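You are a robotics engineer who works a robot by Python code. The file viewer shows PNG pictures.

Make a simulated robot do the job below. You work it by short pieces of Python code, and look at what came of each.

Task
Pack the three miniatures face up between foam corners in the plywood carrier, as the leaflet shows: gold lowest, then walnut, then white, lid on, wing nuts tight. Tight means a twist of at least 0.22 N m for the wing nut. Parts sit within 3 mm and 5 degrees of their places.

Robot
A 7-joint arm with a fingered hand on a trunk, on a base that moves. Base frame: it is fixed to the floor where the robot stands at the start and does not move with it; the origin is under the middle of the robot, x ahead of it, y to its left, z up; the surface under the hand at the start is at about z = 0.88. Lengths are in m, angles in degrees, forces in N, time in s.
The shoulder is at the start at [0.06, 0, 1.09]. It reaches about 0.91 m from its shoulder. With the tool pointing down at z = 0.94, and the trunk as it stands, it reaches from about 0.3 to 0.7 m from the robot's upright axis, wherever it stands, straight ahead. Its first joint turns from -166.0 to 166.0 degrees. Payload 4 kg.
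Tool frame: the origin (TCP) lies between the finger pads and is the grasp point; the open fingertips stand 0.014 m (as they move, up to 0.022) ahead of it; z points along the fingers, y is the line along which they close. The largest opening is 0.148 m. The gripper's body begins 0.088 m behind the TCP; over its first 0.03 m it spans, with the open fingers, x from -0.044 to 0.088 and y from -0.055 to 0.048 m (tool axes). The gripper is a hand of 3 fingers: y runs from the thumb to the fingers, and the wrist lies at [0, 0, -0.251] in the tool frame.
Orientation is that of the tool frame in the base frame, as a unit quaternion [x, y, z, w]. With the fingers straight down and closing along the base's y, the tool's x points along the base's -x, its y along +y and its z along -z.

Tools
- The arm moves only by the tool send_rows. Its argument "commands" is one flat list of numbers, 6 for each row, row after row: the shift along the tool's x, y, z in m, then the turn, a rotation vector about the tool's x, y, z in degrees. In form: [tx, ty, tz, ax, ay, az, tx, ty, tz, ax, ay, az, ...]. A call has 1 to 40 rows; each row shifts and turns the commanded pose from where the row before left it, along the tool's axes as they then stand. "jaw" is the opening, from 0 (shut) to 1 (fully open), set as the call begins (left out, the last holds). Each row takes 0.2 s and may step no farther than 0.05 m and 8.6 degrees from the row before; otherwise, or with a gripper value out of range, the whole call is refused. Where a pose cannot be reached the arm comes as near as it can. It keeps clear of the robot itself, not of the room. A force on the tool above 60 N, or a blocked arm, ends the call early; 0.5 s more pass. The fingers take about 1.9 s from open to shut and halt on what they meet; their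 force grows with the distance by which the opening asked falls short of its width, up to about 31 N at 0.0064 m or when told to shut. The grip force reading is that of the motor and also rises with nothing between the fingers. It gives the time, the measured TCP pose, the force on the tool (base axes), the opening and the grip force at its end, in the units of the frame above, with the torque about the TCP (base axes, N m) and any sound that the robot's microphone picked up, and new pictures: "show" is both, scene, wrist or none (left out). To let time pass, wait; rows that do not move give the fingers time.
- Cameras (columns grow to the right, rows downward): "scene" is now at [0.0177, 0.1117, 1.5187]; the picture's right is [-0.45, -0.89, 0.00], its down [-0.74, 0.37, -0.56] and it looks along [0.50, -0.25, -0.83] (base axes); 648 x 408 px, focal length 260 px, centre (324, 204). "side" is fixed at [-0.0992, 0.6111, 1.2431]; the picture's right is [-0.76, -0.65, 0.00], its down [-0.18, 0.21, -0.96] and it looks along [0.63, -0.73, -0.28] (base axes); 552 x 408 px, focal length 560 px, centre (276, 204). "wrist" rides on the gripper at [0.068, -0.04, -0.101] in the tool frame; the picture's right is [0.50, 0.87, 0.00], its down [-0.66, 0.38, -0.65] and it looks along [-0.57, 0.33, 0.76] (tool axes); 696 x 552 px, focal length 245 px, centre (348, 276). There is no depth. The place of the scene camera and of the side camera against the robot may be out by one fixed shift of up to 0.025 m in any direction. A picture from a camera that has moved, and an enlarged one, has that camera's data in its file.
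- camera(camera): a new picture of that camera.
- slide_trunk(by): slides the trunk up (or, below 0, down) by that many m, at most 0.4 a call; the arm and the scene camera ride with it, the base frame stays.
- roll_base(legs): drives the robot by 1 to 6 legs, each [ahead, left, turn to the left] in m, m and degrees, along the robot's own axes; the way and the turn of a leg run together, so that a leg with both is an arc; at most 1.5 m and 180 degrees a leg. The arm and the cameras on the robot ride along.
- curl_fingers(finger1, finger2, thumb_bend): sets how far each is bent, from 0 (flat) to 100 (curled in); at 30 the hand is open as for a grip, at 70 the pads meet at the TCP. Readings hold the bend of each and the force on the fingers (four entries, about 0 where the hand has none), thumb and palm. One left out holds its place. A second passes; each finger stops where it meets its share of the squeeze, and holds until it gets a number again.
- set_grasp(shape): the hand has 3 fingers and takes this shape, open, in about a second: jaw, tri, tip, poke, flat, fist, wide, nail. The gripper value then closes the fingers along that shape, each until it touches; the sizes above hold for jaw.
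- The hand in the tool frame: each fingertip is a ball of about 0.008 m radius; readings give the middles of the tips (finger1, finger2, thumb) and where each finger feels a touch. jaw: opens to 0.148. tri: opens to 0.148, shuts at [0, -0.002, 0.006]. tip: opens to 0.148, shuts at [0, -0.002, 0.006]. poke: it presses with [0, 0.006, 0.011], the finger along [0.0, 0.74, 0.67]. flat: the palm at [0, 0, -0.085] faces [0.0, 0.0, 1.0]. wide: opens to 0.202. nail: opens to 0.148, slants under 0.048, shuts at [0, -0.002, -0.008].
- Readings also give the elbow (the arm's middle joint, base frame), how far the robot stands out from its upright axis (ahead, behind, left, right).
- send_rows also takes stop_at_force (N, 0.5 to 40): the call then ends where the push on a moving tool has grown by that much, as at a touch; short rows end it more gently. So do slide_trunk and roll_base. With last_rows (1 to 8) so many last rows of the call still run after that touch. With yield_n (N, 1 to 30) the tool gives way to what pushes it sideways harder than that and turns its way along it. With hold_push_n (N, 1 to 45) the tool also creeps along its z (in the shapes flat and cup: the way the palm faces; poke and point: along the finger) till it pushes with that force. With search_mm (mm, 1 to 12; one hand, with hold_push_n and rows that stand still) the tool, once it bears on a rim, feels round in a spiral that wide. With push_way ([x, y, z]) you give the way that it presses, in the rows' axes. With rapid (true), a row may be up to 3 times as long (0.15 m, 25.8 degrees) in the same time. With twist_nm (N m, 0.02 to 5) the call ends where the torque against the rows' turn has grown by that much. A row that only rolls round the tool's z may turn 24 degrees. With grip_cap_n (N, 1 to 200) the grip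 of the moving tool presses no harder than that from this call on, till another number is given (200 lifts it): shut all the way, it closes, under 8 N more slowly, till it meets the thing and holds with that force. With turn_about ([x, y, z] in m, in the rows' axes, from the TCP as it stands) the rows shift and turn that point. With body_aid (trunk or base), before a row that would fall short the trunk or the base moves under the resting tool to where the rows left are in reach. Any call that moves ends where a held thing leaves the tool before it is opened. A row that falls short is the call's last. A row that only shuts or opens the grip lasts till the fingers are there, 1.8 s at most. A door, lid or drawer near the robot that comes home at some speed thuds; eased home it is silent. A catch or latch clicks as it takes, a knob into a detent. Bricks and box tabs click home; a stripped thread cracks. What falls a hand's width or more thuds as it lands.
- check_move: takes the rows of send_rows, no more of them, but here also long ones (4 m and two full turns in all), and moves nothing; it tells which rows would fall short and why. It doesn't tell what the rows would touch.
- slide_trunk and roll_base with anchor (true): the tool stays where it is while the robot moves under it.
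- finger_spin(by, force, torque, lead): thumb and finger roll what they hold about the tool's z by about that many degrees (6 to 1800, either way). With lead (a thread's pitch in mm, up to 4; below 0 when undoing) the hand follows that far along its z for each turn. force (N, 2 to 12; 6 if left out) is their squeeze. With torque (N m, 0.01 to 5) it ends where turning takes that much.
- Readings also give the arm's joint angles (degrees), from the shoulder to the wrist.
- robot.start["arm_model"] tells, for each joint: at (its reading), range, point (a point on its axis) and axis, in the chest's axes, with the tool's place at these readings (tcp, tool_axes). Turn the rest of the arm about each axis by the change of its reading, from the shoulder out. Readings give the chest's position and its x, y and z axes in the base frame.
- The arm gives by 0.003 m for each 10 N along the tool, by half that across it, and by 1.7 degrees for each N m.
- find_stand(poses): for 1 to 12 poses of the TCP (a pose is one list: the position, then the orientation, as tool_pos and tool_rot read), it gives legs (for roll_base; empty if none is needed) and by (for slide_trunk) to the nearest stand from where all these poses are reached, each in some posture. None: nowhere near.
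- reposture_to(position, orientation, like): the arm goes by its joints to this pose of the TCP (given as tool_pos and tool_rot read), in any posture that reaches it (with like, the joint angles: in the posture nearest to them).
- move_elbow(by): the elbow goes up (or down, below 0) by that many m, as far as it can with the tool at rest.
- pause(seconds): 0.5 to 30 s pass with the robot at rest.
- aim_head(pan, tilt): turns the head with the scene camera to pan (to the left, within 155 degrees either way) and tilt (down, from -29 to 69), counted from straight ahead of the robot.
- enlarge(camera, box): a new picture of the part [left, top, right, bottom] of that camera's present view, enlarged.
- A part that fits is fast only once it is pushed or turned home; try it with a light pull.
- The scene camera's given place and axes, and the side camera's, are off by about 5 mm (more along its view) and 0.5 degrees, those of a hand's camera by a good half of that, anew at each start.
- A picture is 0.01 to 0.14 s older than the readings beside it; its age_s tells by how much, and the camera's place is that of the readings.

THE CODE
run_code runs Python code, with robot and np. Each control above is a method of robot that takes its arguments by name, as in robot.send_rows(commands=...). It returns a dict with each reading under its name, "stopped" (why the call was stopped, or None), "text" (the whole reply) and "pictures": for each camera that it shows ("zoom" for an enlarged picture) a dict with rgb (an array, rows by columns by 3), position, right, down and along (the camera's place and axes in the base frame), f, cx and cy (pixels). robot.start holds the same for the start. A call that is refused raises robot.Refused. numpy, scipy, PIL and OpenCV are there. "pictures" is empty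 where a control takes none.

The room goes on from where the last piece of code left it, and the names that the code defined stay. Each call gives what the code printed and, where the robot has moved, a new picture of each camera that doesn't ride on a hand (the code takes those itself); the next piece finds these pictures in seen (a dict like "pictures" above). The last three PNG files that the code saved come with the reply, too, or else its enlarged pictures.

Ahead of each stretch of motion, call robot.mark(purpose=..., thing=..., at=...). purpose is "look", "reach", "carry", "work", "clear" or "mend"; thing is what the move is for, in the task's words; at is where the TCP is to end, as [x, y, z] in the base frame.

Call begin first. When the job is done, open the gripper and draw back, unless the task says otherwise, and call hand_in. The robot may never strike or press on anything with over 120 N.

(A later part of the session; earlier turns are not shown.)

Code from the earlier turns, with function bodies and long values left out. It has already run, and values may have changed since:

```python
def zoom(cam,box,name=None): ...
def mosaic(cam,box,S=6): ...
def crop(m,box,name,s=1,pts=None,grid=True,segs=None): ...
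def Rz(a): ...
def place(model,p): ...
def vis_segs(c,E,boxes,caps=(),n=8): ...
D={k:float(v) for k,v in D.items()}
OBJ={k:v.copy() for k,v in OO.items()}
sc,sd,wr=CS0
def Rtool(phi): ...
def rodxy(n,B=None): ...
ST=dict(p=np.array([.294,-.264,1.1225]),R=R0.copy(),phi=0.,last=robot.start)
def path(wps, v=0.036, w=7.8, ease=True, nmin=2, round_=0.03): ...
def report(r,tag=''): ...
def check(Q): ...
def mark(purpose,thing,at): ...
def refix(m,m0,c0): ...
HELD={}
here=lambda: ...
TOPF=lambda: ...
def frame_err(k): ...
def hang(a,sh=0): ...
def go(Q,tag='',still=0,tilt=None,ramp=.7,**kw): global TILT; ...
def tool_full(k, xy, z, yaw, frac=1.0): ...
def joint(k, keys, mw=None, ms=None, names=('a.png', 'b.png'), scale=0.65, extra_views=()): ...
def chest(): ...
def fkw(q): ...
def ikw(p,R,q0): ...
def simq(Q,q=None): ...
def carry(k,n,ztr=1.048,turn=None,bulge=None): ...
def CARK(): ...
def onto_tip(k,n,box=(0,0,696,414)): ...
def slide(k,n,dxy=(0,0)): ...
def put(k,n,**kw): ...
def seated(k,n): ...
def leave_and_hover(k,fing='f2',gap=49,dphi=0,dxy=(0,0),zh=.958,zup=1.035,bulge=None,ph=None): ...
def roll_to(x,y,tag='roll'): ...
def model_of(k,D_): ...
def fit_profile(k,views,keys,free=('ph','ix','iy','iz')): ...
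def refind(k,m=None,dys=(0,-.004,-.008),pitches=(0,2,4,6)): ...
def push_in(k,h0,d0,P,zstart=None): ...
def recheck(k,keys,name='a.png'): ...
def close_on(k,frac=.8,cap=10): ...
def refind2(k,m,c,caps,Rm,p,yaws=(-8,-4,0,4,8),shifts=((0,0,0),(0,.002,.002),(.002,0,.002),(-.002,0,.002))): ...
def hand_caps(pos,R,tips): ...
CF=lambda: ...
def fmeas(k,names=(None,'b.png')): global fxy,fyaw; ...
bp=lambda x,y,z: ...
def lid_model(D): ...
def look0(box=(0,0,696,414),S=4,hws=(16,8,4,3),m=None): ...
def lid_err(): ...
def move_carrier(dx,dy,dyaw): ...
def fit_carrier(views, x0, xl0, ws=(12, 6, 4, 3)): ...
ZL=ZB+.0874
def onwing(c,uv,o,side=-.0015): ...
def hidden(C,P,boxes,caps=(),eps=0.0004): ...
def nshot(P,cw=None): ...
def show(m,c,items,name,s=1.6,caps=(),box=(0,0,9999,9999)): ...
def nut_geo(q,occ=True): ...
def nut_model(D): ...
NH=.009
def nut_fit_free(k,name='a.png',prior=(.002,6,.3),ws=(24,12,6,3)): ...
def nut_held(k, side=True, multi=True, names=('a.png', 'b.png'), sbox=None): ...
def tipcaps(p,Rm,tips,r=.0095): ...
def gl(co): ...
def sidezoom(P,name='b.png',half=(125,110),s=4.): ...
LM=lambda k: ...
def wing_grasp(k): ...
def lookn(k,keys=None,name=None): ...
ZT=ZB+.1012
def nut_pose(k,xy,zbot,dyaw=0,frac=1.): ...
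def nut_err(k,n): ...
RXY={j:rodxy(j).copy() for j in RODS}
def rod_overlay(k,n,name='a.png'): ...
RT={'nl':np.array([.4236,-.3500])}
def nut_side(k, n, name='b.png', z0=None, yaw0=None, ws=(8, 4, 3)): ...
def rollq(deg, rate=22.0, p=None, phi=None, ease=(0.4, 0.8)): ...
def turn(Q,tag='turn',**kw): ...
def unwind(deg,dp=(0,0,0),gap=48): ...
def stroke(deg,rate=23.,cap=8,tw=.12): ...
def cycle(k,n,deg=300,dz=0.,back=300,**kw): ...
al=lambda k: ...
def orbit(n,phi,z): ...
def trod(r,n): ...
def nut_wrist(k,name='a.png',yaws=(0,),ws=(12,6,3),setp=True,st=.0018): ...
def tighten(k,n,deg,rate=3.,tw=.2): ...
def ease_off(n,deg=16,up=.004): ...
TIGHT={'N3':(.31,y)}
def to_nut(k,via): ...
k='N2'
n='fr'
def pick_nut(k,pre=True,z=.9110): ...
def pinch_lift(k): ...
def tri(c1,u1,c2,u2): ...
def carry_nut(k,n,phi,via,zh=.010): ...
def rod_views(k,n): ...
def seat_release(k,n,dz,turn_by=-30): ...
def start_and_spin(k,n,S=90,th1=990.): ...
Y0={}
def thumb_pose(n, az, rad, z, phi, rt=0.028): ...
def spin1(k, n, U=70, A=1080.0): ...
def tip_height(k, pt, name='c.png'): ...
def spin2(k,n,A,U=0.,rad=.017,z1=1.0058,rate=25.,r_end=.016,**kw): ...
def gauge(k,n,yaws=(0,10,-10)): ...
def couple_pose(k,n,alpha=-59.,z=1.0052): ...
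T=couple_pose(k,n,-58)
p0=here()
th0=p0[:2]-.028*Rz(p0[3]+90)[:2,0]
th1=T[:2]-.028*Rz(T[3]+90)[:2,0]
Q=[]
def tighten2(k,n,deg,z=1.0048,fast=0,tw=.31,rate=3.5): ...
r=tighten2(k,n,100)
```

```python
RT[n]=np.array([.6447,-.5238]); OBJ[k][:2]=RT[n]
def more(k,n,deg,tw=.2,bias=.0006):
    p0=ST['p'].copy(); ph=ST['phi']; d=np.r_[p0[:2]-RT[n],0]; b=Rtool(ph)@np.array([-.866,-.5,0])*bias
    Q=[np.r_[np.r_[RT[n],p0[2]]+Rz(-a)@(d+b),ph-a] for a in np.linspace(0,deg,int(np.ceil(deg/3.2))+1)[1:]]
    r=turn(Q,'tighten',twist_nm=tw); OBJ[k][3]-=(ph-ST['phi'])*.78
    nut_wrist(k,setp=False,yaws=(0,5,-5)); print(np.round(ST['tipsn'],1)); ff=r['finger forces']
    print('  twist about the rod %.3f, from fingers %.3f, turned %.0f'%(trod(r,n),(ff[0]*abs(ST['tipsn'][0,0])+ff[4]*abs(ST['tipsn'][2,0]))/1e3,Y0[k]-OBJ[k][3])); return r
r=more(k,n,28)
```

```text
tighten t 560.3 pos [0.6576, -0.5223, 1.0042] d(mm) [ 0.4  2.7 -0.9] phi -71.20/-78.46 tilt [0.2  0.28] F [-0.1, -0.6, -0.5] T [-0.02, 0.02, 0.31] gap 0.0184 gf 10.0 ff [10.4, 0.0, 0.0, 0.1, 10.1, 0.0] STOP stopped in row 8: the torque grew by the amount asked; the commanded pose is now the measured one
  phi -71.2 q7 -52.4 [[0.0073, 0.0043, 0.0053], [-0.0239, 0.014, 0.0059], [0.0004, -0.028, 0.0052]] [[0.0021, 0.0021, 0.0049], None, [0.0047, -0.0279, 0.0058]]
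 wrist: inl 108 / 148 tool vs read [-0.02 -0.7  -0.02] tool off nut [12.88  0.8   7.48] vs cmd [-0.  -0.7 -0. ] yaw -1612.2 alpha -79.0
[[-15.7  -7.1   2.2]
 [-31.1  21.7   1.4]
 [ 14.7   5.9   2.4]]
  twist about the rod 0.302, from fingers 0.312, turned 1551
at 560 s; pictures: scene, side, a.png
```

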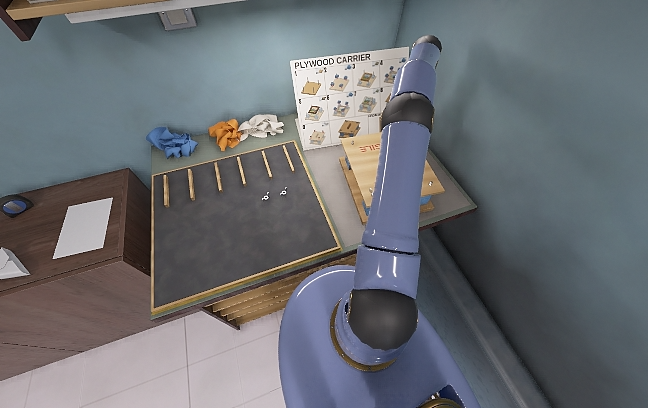

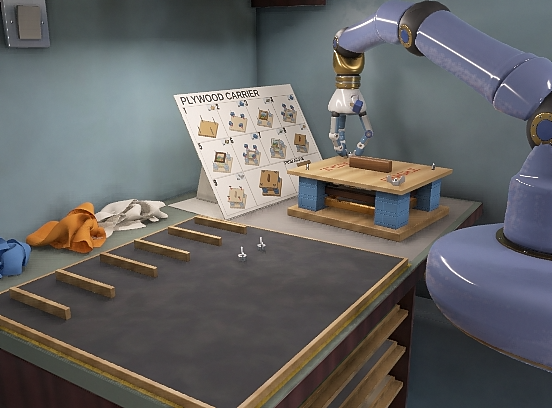

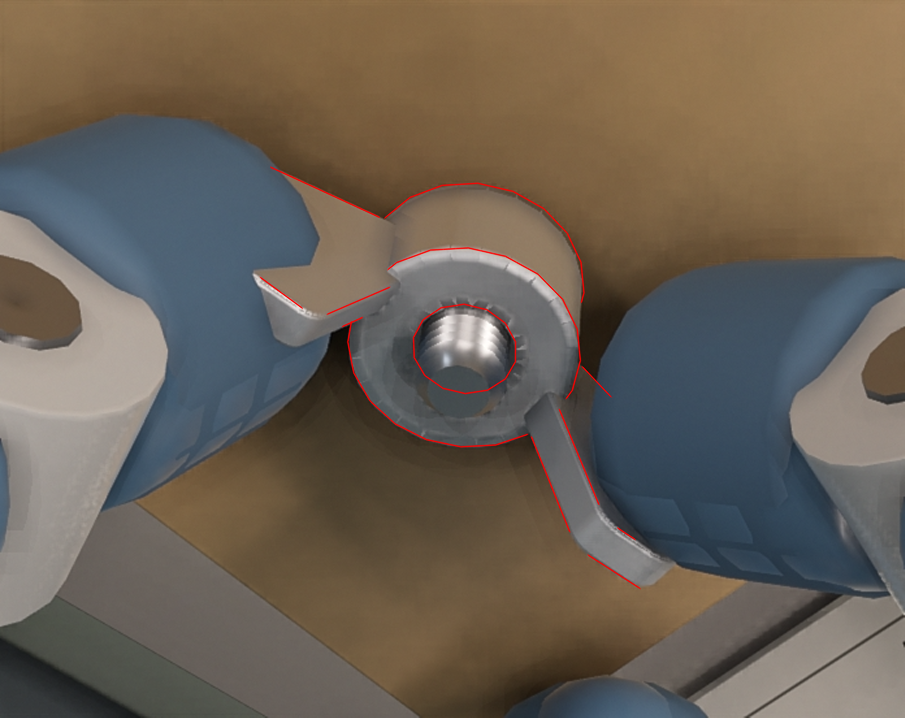

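```python
TIGHT[k]=(.305,OBJ[k][3])
def leave_and_fetch(n,k2,via):
    xy,ph=wing_grasp(k2); ph=ph+360*round((48-ph)/360); T=np.r_[xy,.936,ph]
    mark('clear','wing nut',ST['p']+[0,0,.03])
    Q0=ease_off(n); r=go(Q0+[Q0[-1]+[0,0,.012,0],Q0[-1]+[0,0,.028,0]],'off',jaw=70/148,grip_cap_n=12)
    return r
r=leave_and_fetch(n,'N1',None)
z,y=nut_side(k,n)
```

```text
off t 561.7 pos [0.6576, -0.5175, 1.0373] d(mm) [0.9 1.3 1.1] phi -55.69/-55.20 tilt [0.11 0.46] F [0.2, -0.7, 0.9] T [-0.01, -0.02, 0.02] gap 0.0704 gf 0.0 ff [0.1, 0.1, 0.0, 0.0, 0.0, 0.0]  
 side: n 56 inl 0.57 lat 0.06 gap to lid 0.20 yaw -1611.4
at 562 s; pictures: scene, side, b.png
```

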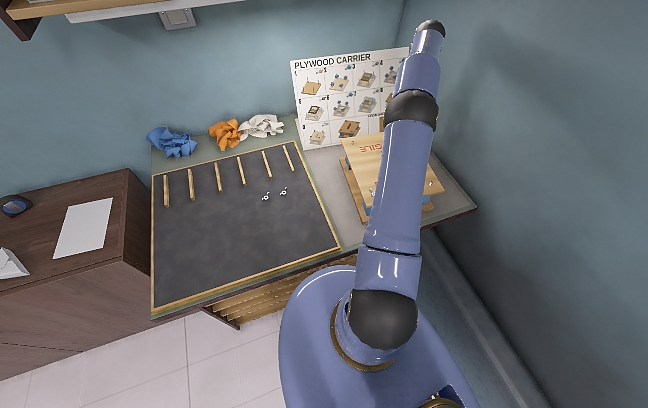

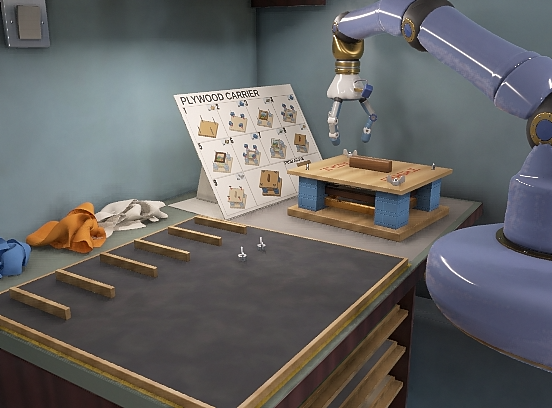

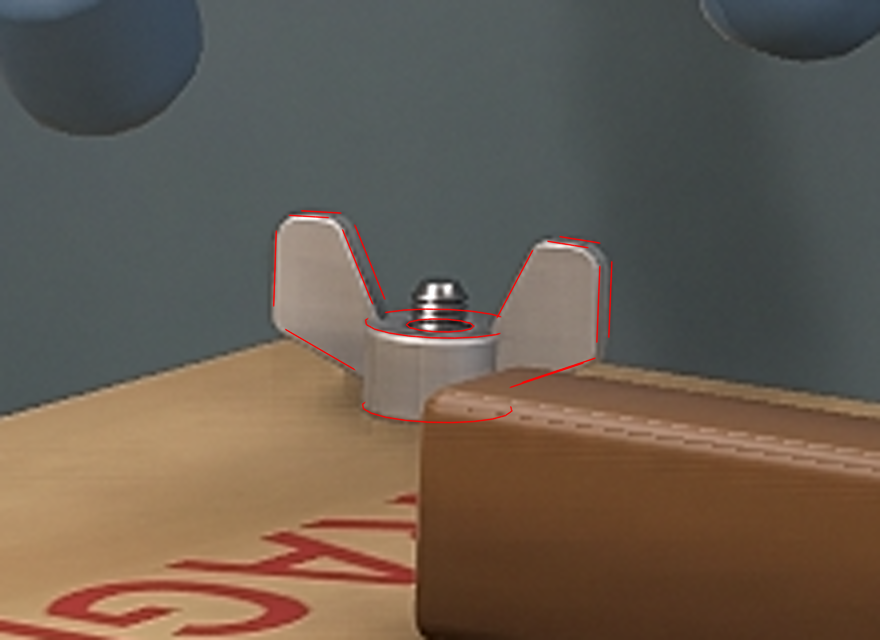

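```python
ms=mosaic('side',[280,126,464,262],S=6); cs=refix(ms,None,sd); caps=hand_caps(ST['p'],ST['R'],ST['last']['fingertips'])
x,P=fit_carrier([(ms,cs,caps)],[.0065,-.003,-.8],[.0016,.0008,.001,-.2,0,0])
PL=[place(model_of(j,D),P[j]) for j in P]; BX=sum([o[1] for o in PL],[])
crop(ms,[0,0,9999,9999],'a.png',1.,segs=sum([vis_segs(cs,o[0],BX,caps) for o in PL],[]),grid=False)
print(OBJ['base'],{n_:rodxy(n_) for n_ in RXY},RT)
```

```text
carrier shift [ 7.67 -2.64 -0.96] lid off [1.35 0.51 0.91] yaw, tilt [-0.34 -0.06  0.02] rms 0.48 642 sd [0.06 0.09 0.03]
[ 0.5341 -0.4372  0.9003  1.268 ] {'nl': array([ 0.4242, -0.3516]), 'fl': array([ 0.6401, -0.3469]), 'fr': array([ 0.644 , -0.5228]), 'nr': array([ 0.4281, -0.5276])} {'nl': array([ 0.4236, -0.35  ]), 'fr': array([ 0.6447, -0.5238])}
at 562 s; pictures: a.png
```

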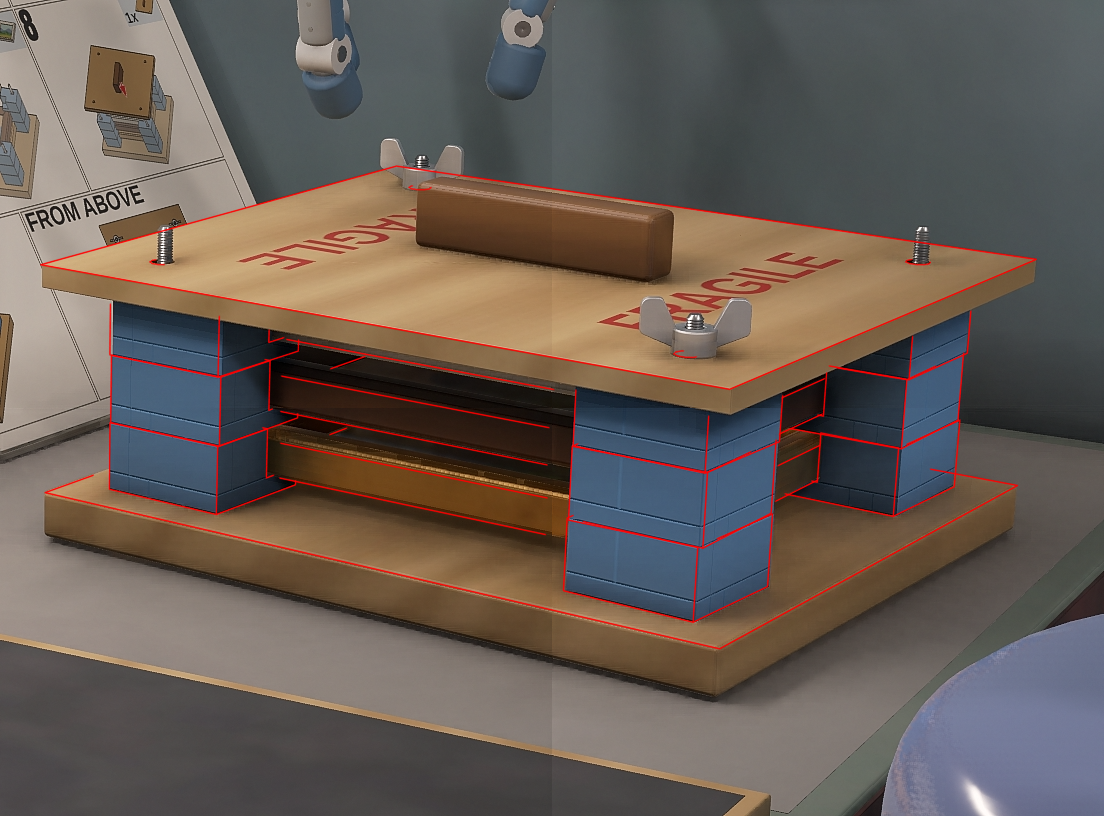

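```python
for n_ in RXY: RXY[n_]=rodxy(n_)+[.0006,-.0002]
OBJ['N3'][:2]=RXY['nl']; OBJ['N2'][:2]=RXY['fr']; OBJ['N2'][2]=ZL+NH
k='N0'; n='nr'
to_nut(k,[((.635,-.44,1.06),.2),((.575,-.2,1.055),.72)])
```

```text
18 every row is in reach (array([  -2.,   37.,   10.,   99.,   -8.,   45., -108.]), 0.0)
to N0 t 565.7 pos [0.5419, -0.0313, 0.9349] d(mm) [ 3.3  0.6 -1.1] phi 47.80/48.23 tilt [ 0.15 -0.06] F [0.4, 0.5, 0.0] T [-0.01, 0.02, -0.05] gap 0.0692 gf 0.2 ff [0.0, 0.0, 0.0, 0.0, 0.0, 0.0]  
 locate n 105 inl 0.56 med 0.86 d [-0.88  0.92  0.27] [ 0.01 -0.04  0.01] sd [0.17 0.14 0.37] [0.056 0.056 0.054]
 tool [ 0.5407 -0.0302  0.9354] vs cmd [ 2.13  1.71 -0.59] vs read [-1.   1.   0.3] phi 47.78/48.23 tilt [0.23 0.13]
 fit N0 n 188 inl 0.85 d [ 0.33 -0.41  0.45] [ 0.23  0.01 -0.15] sd [0.04 0.1  0.21] [0.16 0.17 0.13]
 nut [  0.5454  -0.0381   0.9023 -41.9214] moved [ 0.3 -0.4  0.4 -0.1]
at 566 s; pictures: scene, side, c.png, a.png
```

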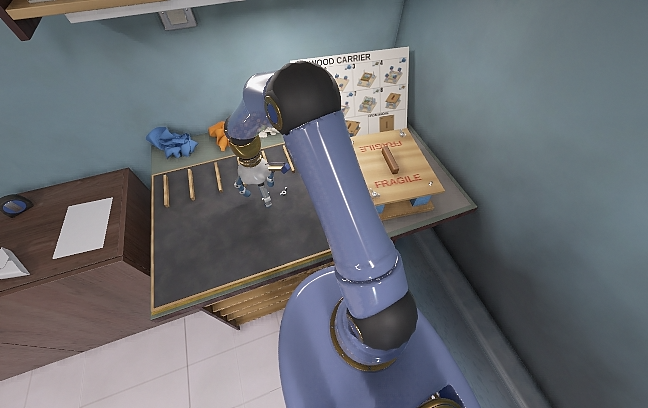

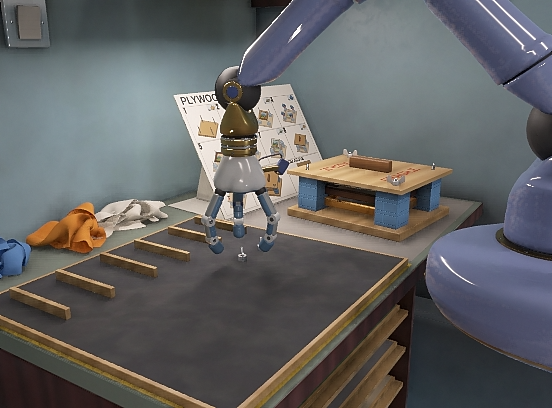

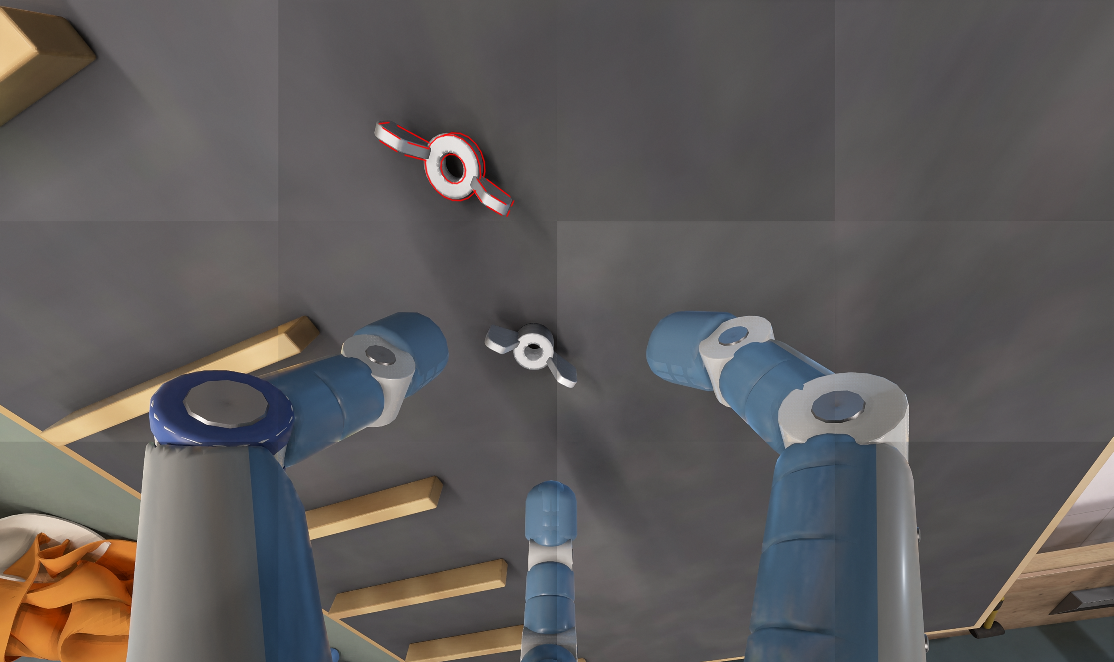

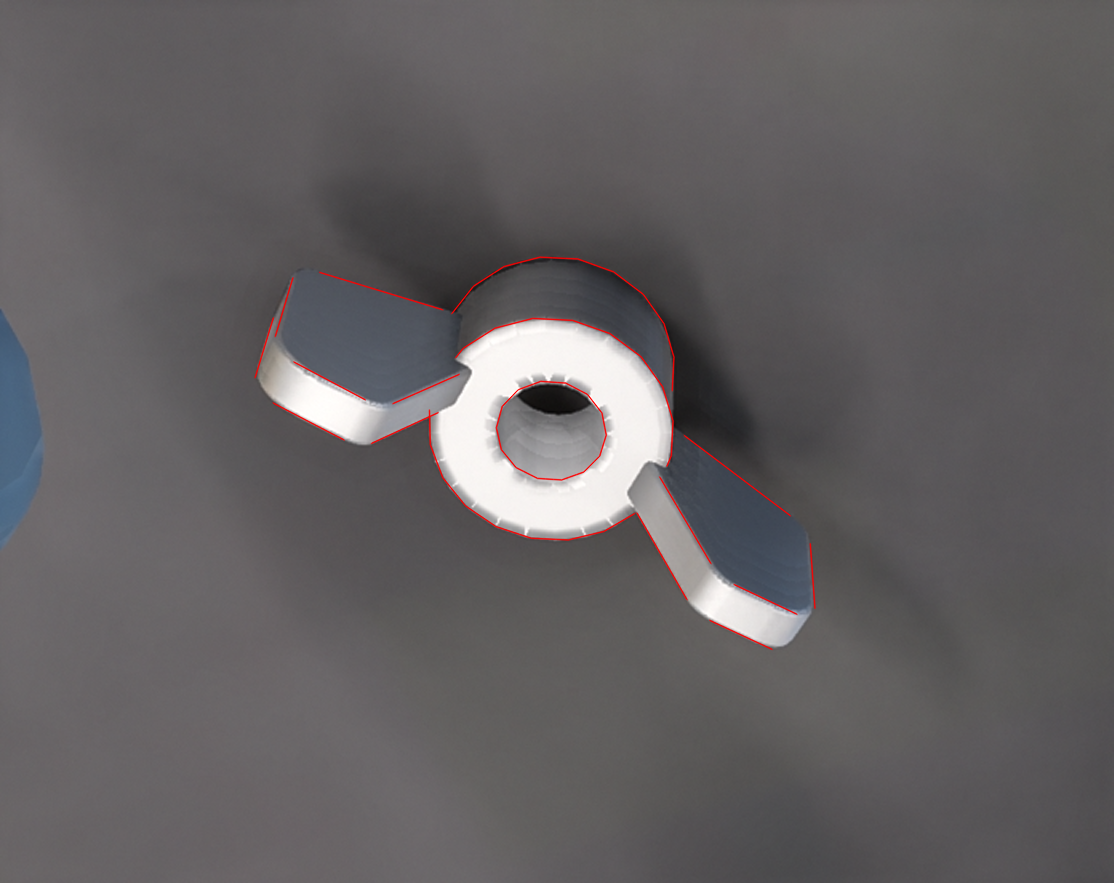

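```python
OBJ[k][2]=.9019
r=pick_nut(k,pre=False,z=.9112)
t=ST['tipsn']; mid=(t[0,1]+t[1,1])/2; xr=(t[0,0]+t[1,0])/2+(abs(t[0,1]-t[1,1])/2-7.4)*np.tan(np.radians(30)); print('side off',mid,'along',xr)
if abs(mid)<2 and -16.3<xr<-12 and not r['stopped']:
    r=pinch_lift(k)
    m=zoom('wrist',[270,196,386,288]); crop(m,[0,0,9999,9999],'b.png',1.2,grid=False);
```

```text
down t 567.3 pos [0.5394, -0.0331, 0.911] d(mm) [ 0.5 -0.8 -0.2] phi 47.80/48.08 tilt [ 0.26 -0.01] F [-0.1, 0.3, 0.2] T [-0.02, -0.01, 0.01] gap 0.0692 gf 0.0 ff [0.1, 0.0, 0.0, 0.0, 0.0, 0.0]  
 wrist: inl 119 / 206 tool vs read [0.01 1.38 0.2 ] tool off nut [-5.99  6.37  9.3 ] vs cmd [ 0.5  0.6 -0. ] yaw -42.0 alpha -89.9
[[-30.  -36.    4.2]
 [-30.4  38.9   3.7]
 [ 34.2   0.9   3.6]]
side off 1.4799423342522608 along -12.82618133628473
pinch t 568.5 pos [0.5393, -0.0332, 0.9111] d(mm) [ 0.4 -0.9 -0.1] phi 47.80/48.08 tilt [ 0.26 -0.01] F [0.0, -0.6, 0.1] T [-0.03, -0.02, -0.06] gap 0.0455 gf 0.1 ff [0.0, 0.0, 0.0, 0.1, 0.0, 0.0]  
[[0.0217, 0.0127, 0.0074], [-0.024, 0.0134, 0.0074], [-0.0004, -0.0429, 0.0056]] None
at 568 s; pictures: scene, side, a.png, b.png
```

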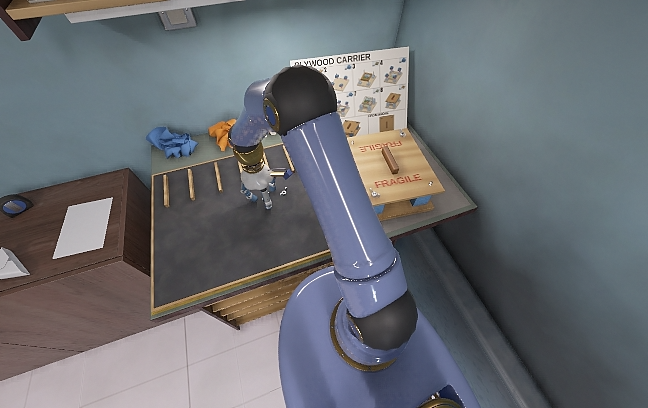

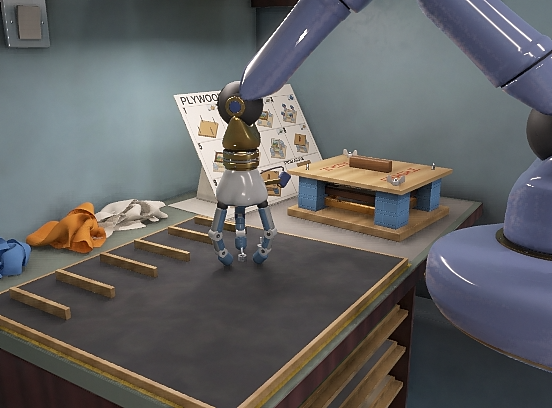

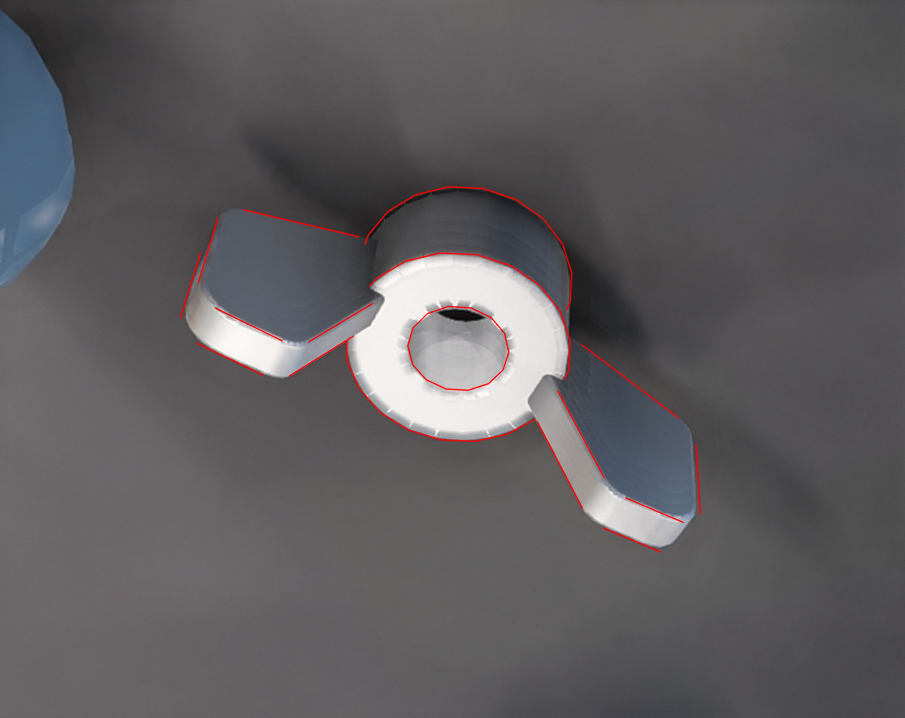

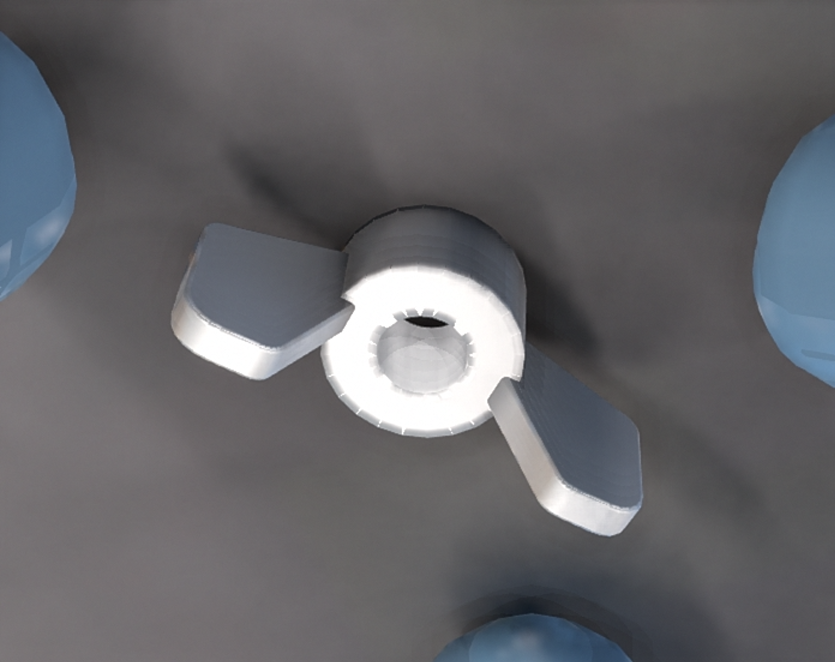

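```python
print(r['text'][-400:]); print(r['bend'])
r=pinch_lift(k); print(r['bend'])
m=zoom('wrist',[270,196,386,288]); crop(m,[0,0,9999,9999],'b.png',1.2,grid=False);
```

```text
-0.0429, 0.0056]]
joint angles: [-2.2, 39.9, 9.1, 99.2, -8.5, 41.5, -107.2]
elbow: [0.3287, -0.155, 1.3836]
trunk travel left (down, up): [-0.581, 0.009]
robot x, y, heading: [0.0394, -0.245, 15.2]
stands out: [0.591, 0.291, 0.307, 0.301]
chest position: [0.0388, -0.2454, 1.1462]
chest axes: [[0.966, 0.2587, -0.0001], [-0.2587, 0.966, -0.0001], [0.0001, 0.0001, 1.0]]
head pan, tilt: [-26.7, 55.9]
[60.0, 59.0, 51.0]
pinch t 569.8 pos [0.5393, -0.0332, 0.9111] d(mm) [ 0.4 -0.9 -0.1] phi 47.80/48.08 tilt [ 0.26 -0.01] F [-0.4, 0.3, 0.6] T [0.01, 0.0, -0.02] gap 0.0302 gf 3.7 ff [4.1, 4.1, 0.0, 0.0, 0.0, 0.0]  
[[0.0057, 0.0026, 0.0033], [-0.008, 0.0036, 0.0043], [-0.0004, -0.0429, 0.0056]] [[0.0005, 0.0012, 0.0044], [-0.0018, 0.0035, 0.0036], None]
[71.0, 70.0, 51.0]
at 570 s; pictures: scene, side, b.png
```

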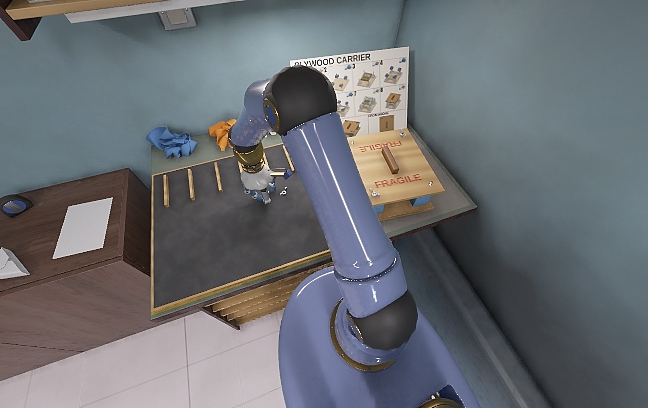

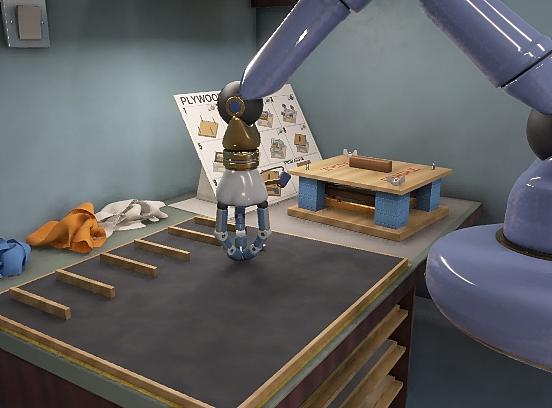

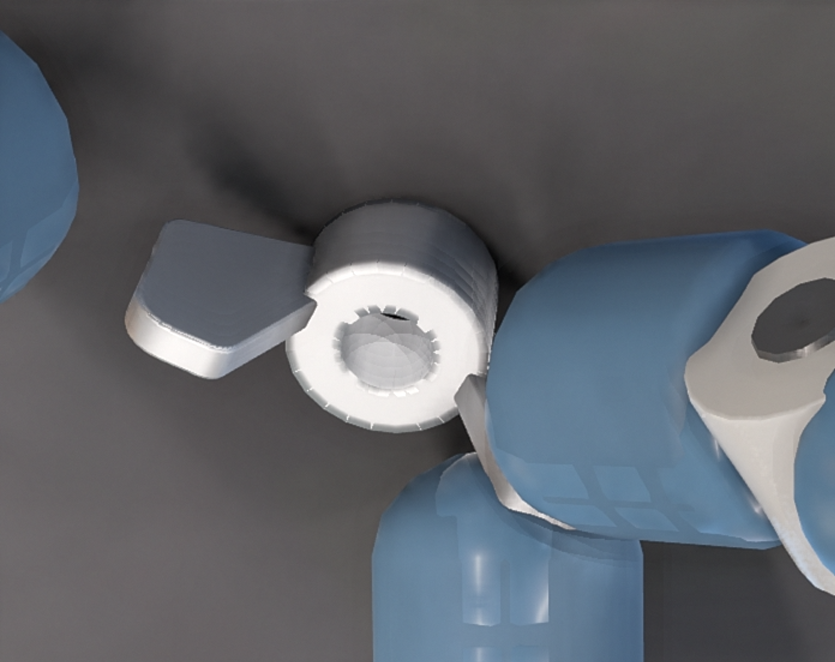

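```python
r=carry_nut(k,n,10,[((.515,-.17,1.055),.3)],zh=.009)
print(r['joint angles'],r['fingertips'])
lookn(k,keys=LM(k)+['lid','N3','N2'],name='c.png')
nut_held(k,side=True,multi=True,names=(None,'b.png')); nut_err(k,n); rod_overlay(k,n)
```

```text
21 every row is in reach (array([  46.,   22.,  -12.,  106.,    6.,   53., -146.]), 0.0)
carry t 574.5 pos [0.4238, -0.5169, 1.0292] d(mm) [-3.1  0.6  1.2] phi 9.40/10.00 tilt [-0.1  -0.12] F [-0.8, 1.6, 0.2] T [-0.02, -0.02, 0.01] gap 0.0315 gf 5.2 ff [5.3, 5.3, 0.0, 0.1, 0.1, 0.0]  
[45.6, 21.4, -13.3, 106.6, 6.3, 52.6, -146.2] [[0.0054, 0.0035, 0.0025], [-0.01, 0.0022, 0.0054], [-0.0004, -0.0429, 0.0056]]
 locate n 99 inl 0.70 med 0.56 d [-0.32  0.4   0.13] [ 0.02 -0.06  0.02] sd [0.13 0.18 0.19] [0.037 0.039 0.031]
 tool [ 0.4228 -0.5168  1.0292] vs cmd [-4.04  0.7   1.15] vs read [-0.4  0.5  0.1] phi 9.34/10.00 tilt [ 0.12 -0.11]
 nut [(170, 0.7), (13, 0.38)] in hand [ -1.17 -10.82   9.74] yaw-phi 87.0 tilt [1.9 7.4] sd [0.09 0.05 0.15 0.2  0.22 0.22]
 bore off [-4.1   0.87] bottom over tip 9.0 tilt [1.9 7.4]
at 574 s; pictures: scene, side, c.png, b.png, a.png
```

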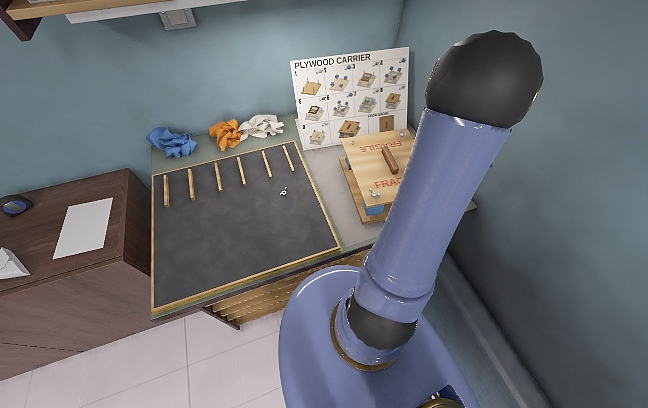

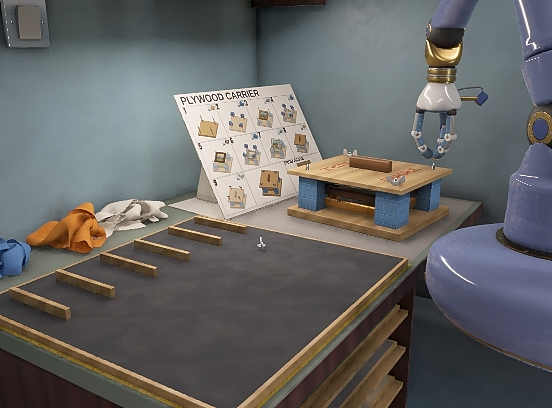

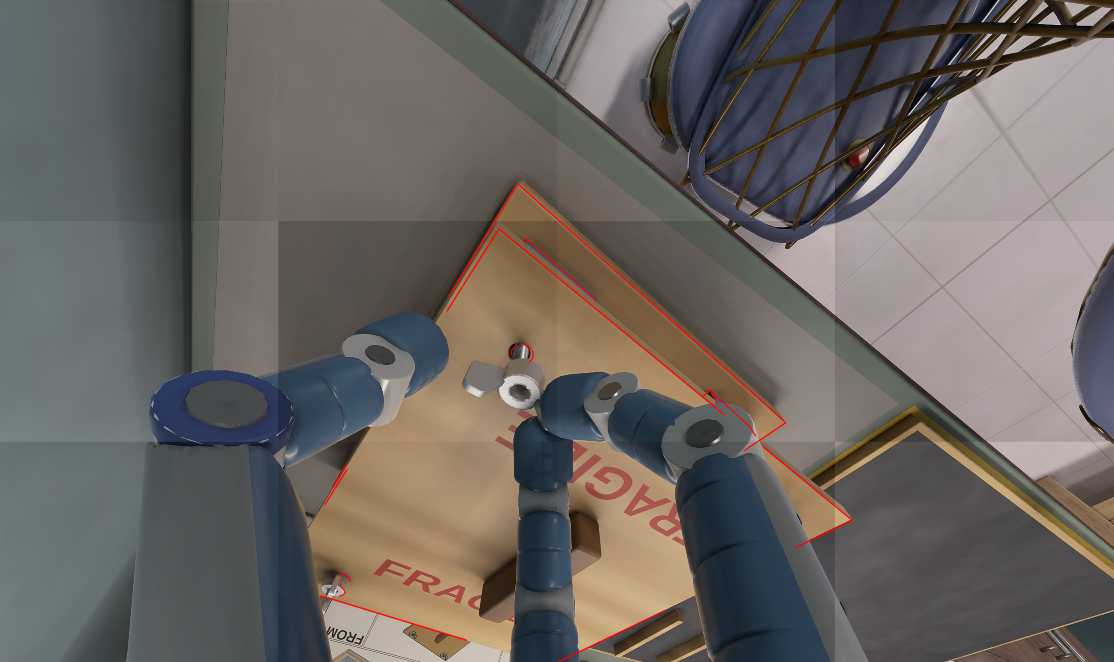

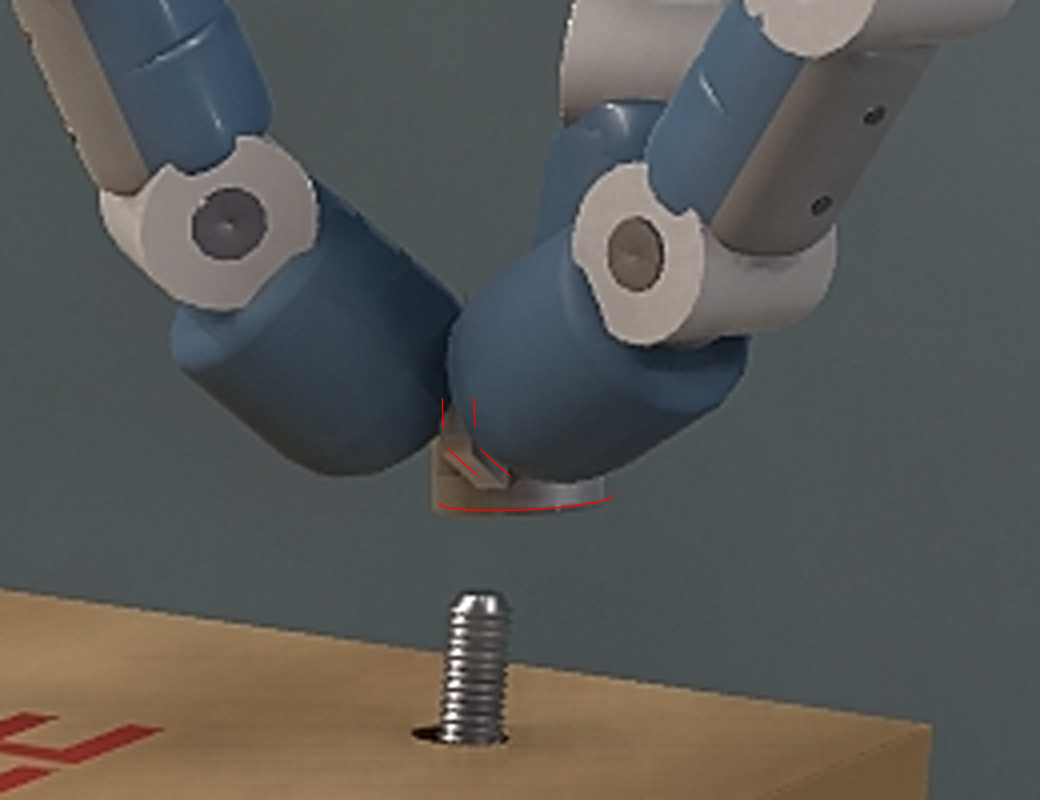

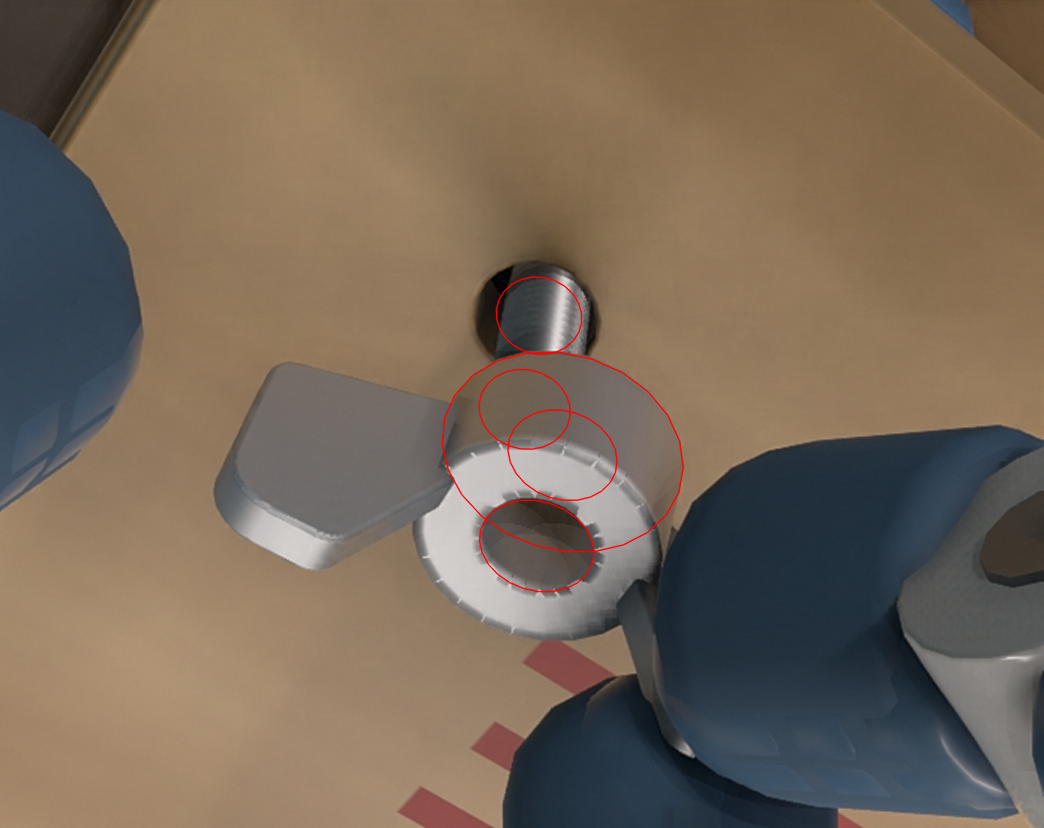

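```python
T,tl=nut_pose(k,RXY[n]+[-.0017,.0002],ZT+.003); print(T,tl)
Q=path([T+[0,0,.002,0],T],v=.003,nmin=4,round_=.002); print(check(Q))
r=go(Q,'down',tilt=tl,stop_at_force=3)
lookn(k,keys=LM(k)+['lid','N3','N2'])
_h=HELD[k]; nut_held(k,side=True,multi=False,names=(None,None)); nut_err(k,n); rod_overlay(k,n)
ms,cs=sidezoom(np.r_[RXY[n],ZT+.002],'b.png',half=(80,60),s=6)
```

```text
[ 0.4228 -0.5168  1.0225 10.    ] [-1.8672 -7.3993]
every row is in reach
down t 575.8 pos [0.4244, -0.5175, 1.0221] d(mm) [ 1.6 -0.7 -0.4] phi 9.43/10.00 tilt [-1.93 -7.28] F [-0.3, 0.4, 0.5] T [0.02, -0.01, 0.0] gap 0.0317 gf 5.5 ff [5.4, 5.5, 0.0, 0.1, 0.0, 0.0]  
 locate n 228 inl 0.60 med 0.71 d [-0.6   0.23 -0.58] [ 0.08  0.13 -0.1 ] sd [0.08 0.17 0.16] [0.04  0.032 0.022]
 tool [ 0.4243 -0.5172  1.0222] vs cmd [ 1.43 -0.37 -0.27] vs read [-0.3  0.1 -0.4] phi 9.23/10.00 tilt [-1.89 -7.4 ]
 nut [(154, 0.71), (10, 0.7)] in hand [ -0.99 -10.76   9.66] yaw-phi 86.7 tilt [0.4 0.4] sd [0.09 0.04 0.13 0.22 0.23 0.25]
 bore off [-0.57 -0.12] bottom over tip 2.8 tilt [0.4 0.4]
at 576 s; pictures: scene, side, a.png, b.png
```

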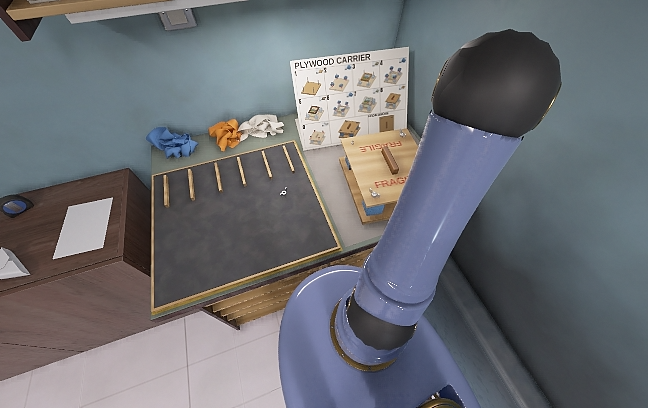

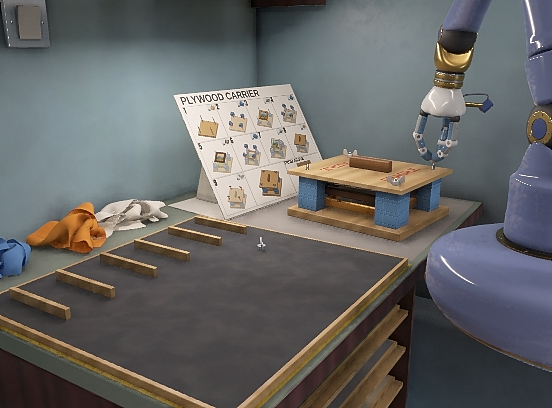

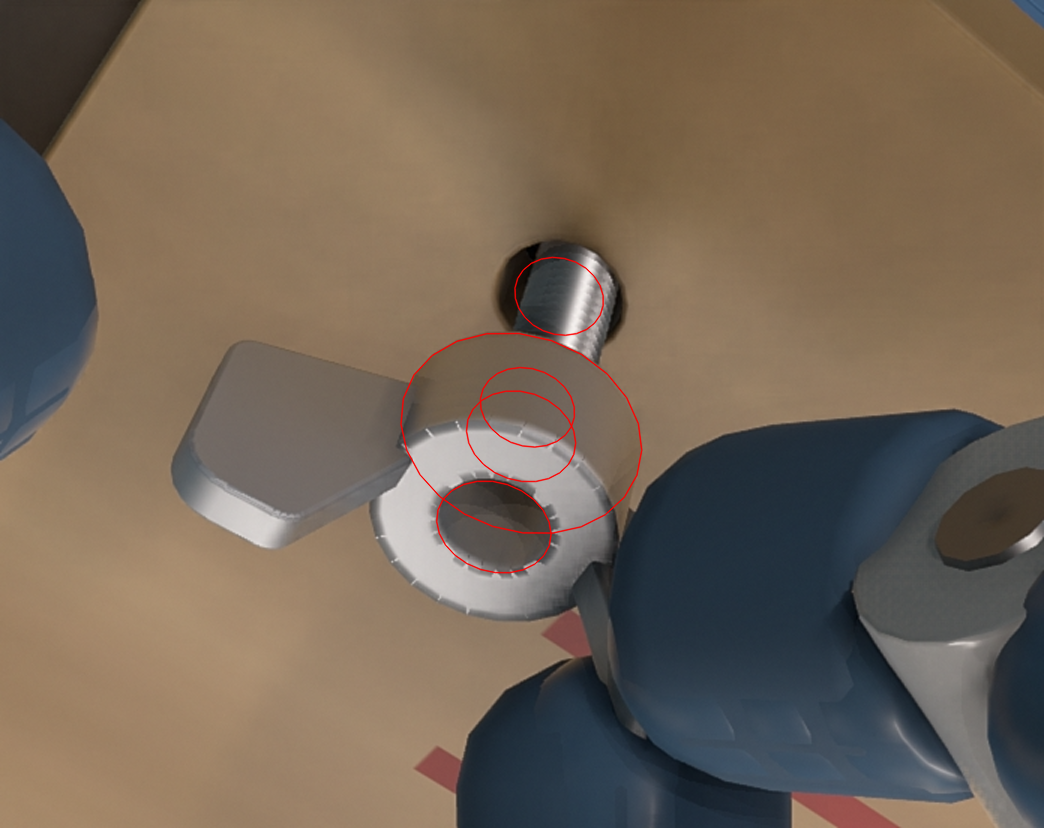

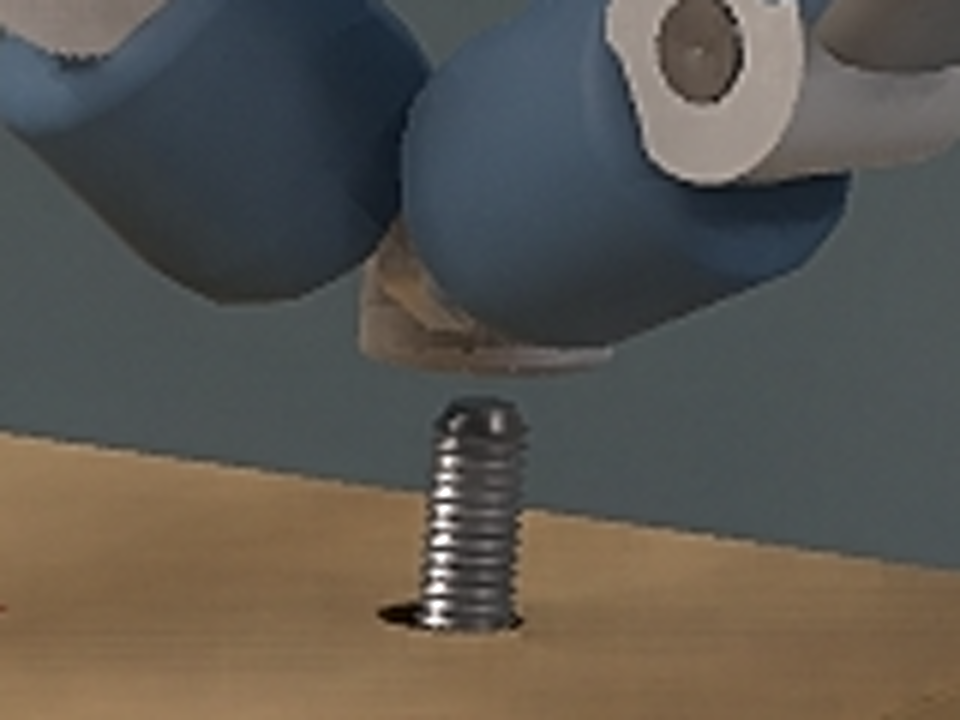

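```python
T=here()+[-.0002,.0005,-.0105,0]
r=go(path([T+[0,0,.009,0],T],v=.0017,nmin=4,round_=.001),'on',stop_at_force=2.5)
print(r['fingertips'])
rod_views(k,n)
```

```text
on t 577.8 pos [0.4245, -0.5183, 1.0126] d(mm) [ 0.4 -1.6  0.9] phi 9.43/10.00 tilt [-1.93 -7.28] F [0.2, -0.8, -1.0] T [0.01, -0.01, 0.02] gap 0.0318 gf 5.6 ff [5.5, 5.4, 0.0, 0.1, 0.1, 0.0]  
[[0.004, 0.0028, 0.0021], [-0.01, 0.0022, 0.0054], [-0.0004, -0.0429, 0.0056]]
at 578 s; pictures: scene, side, b.png, a.png
```

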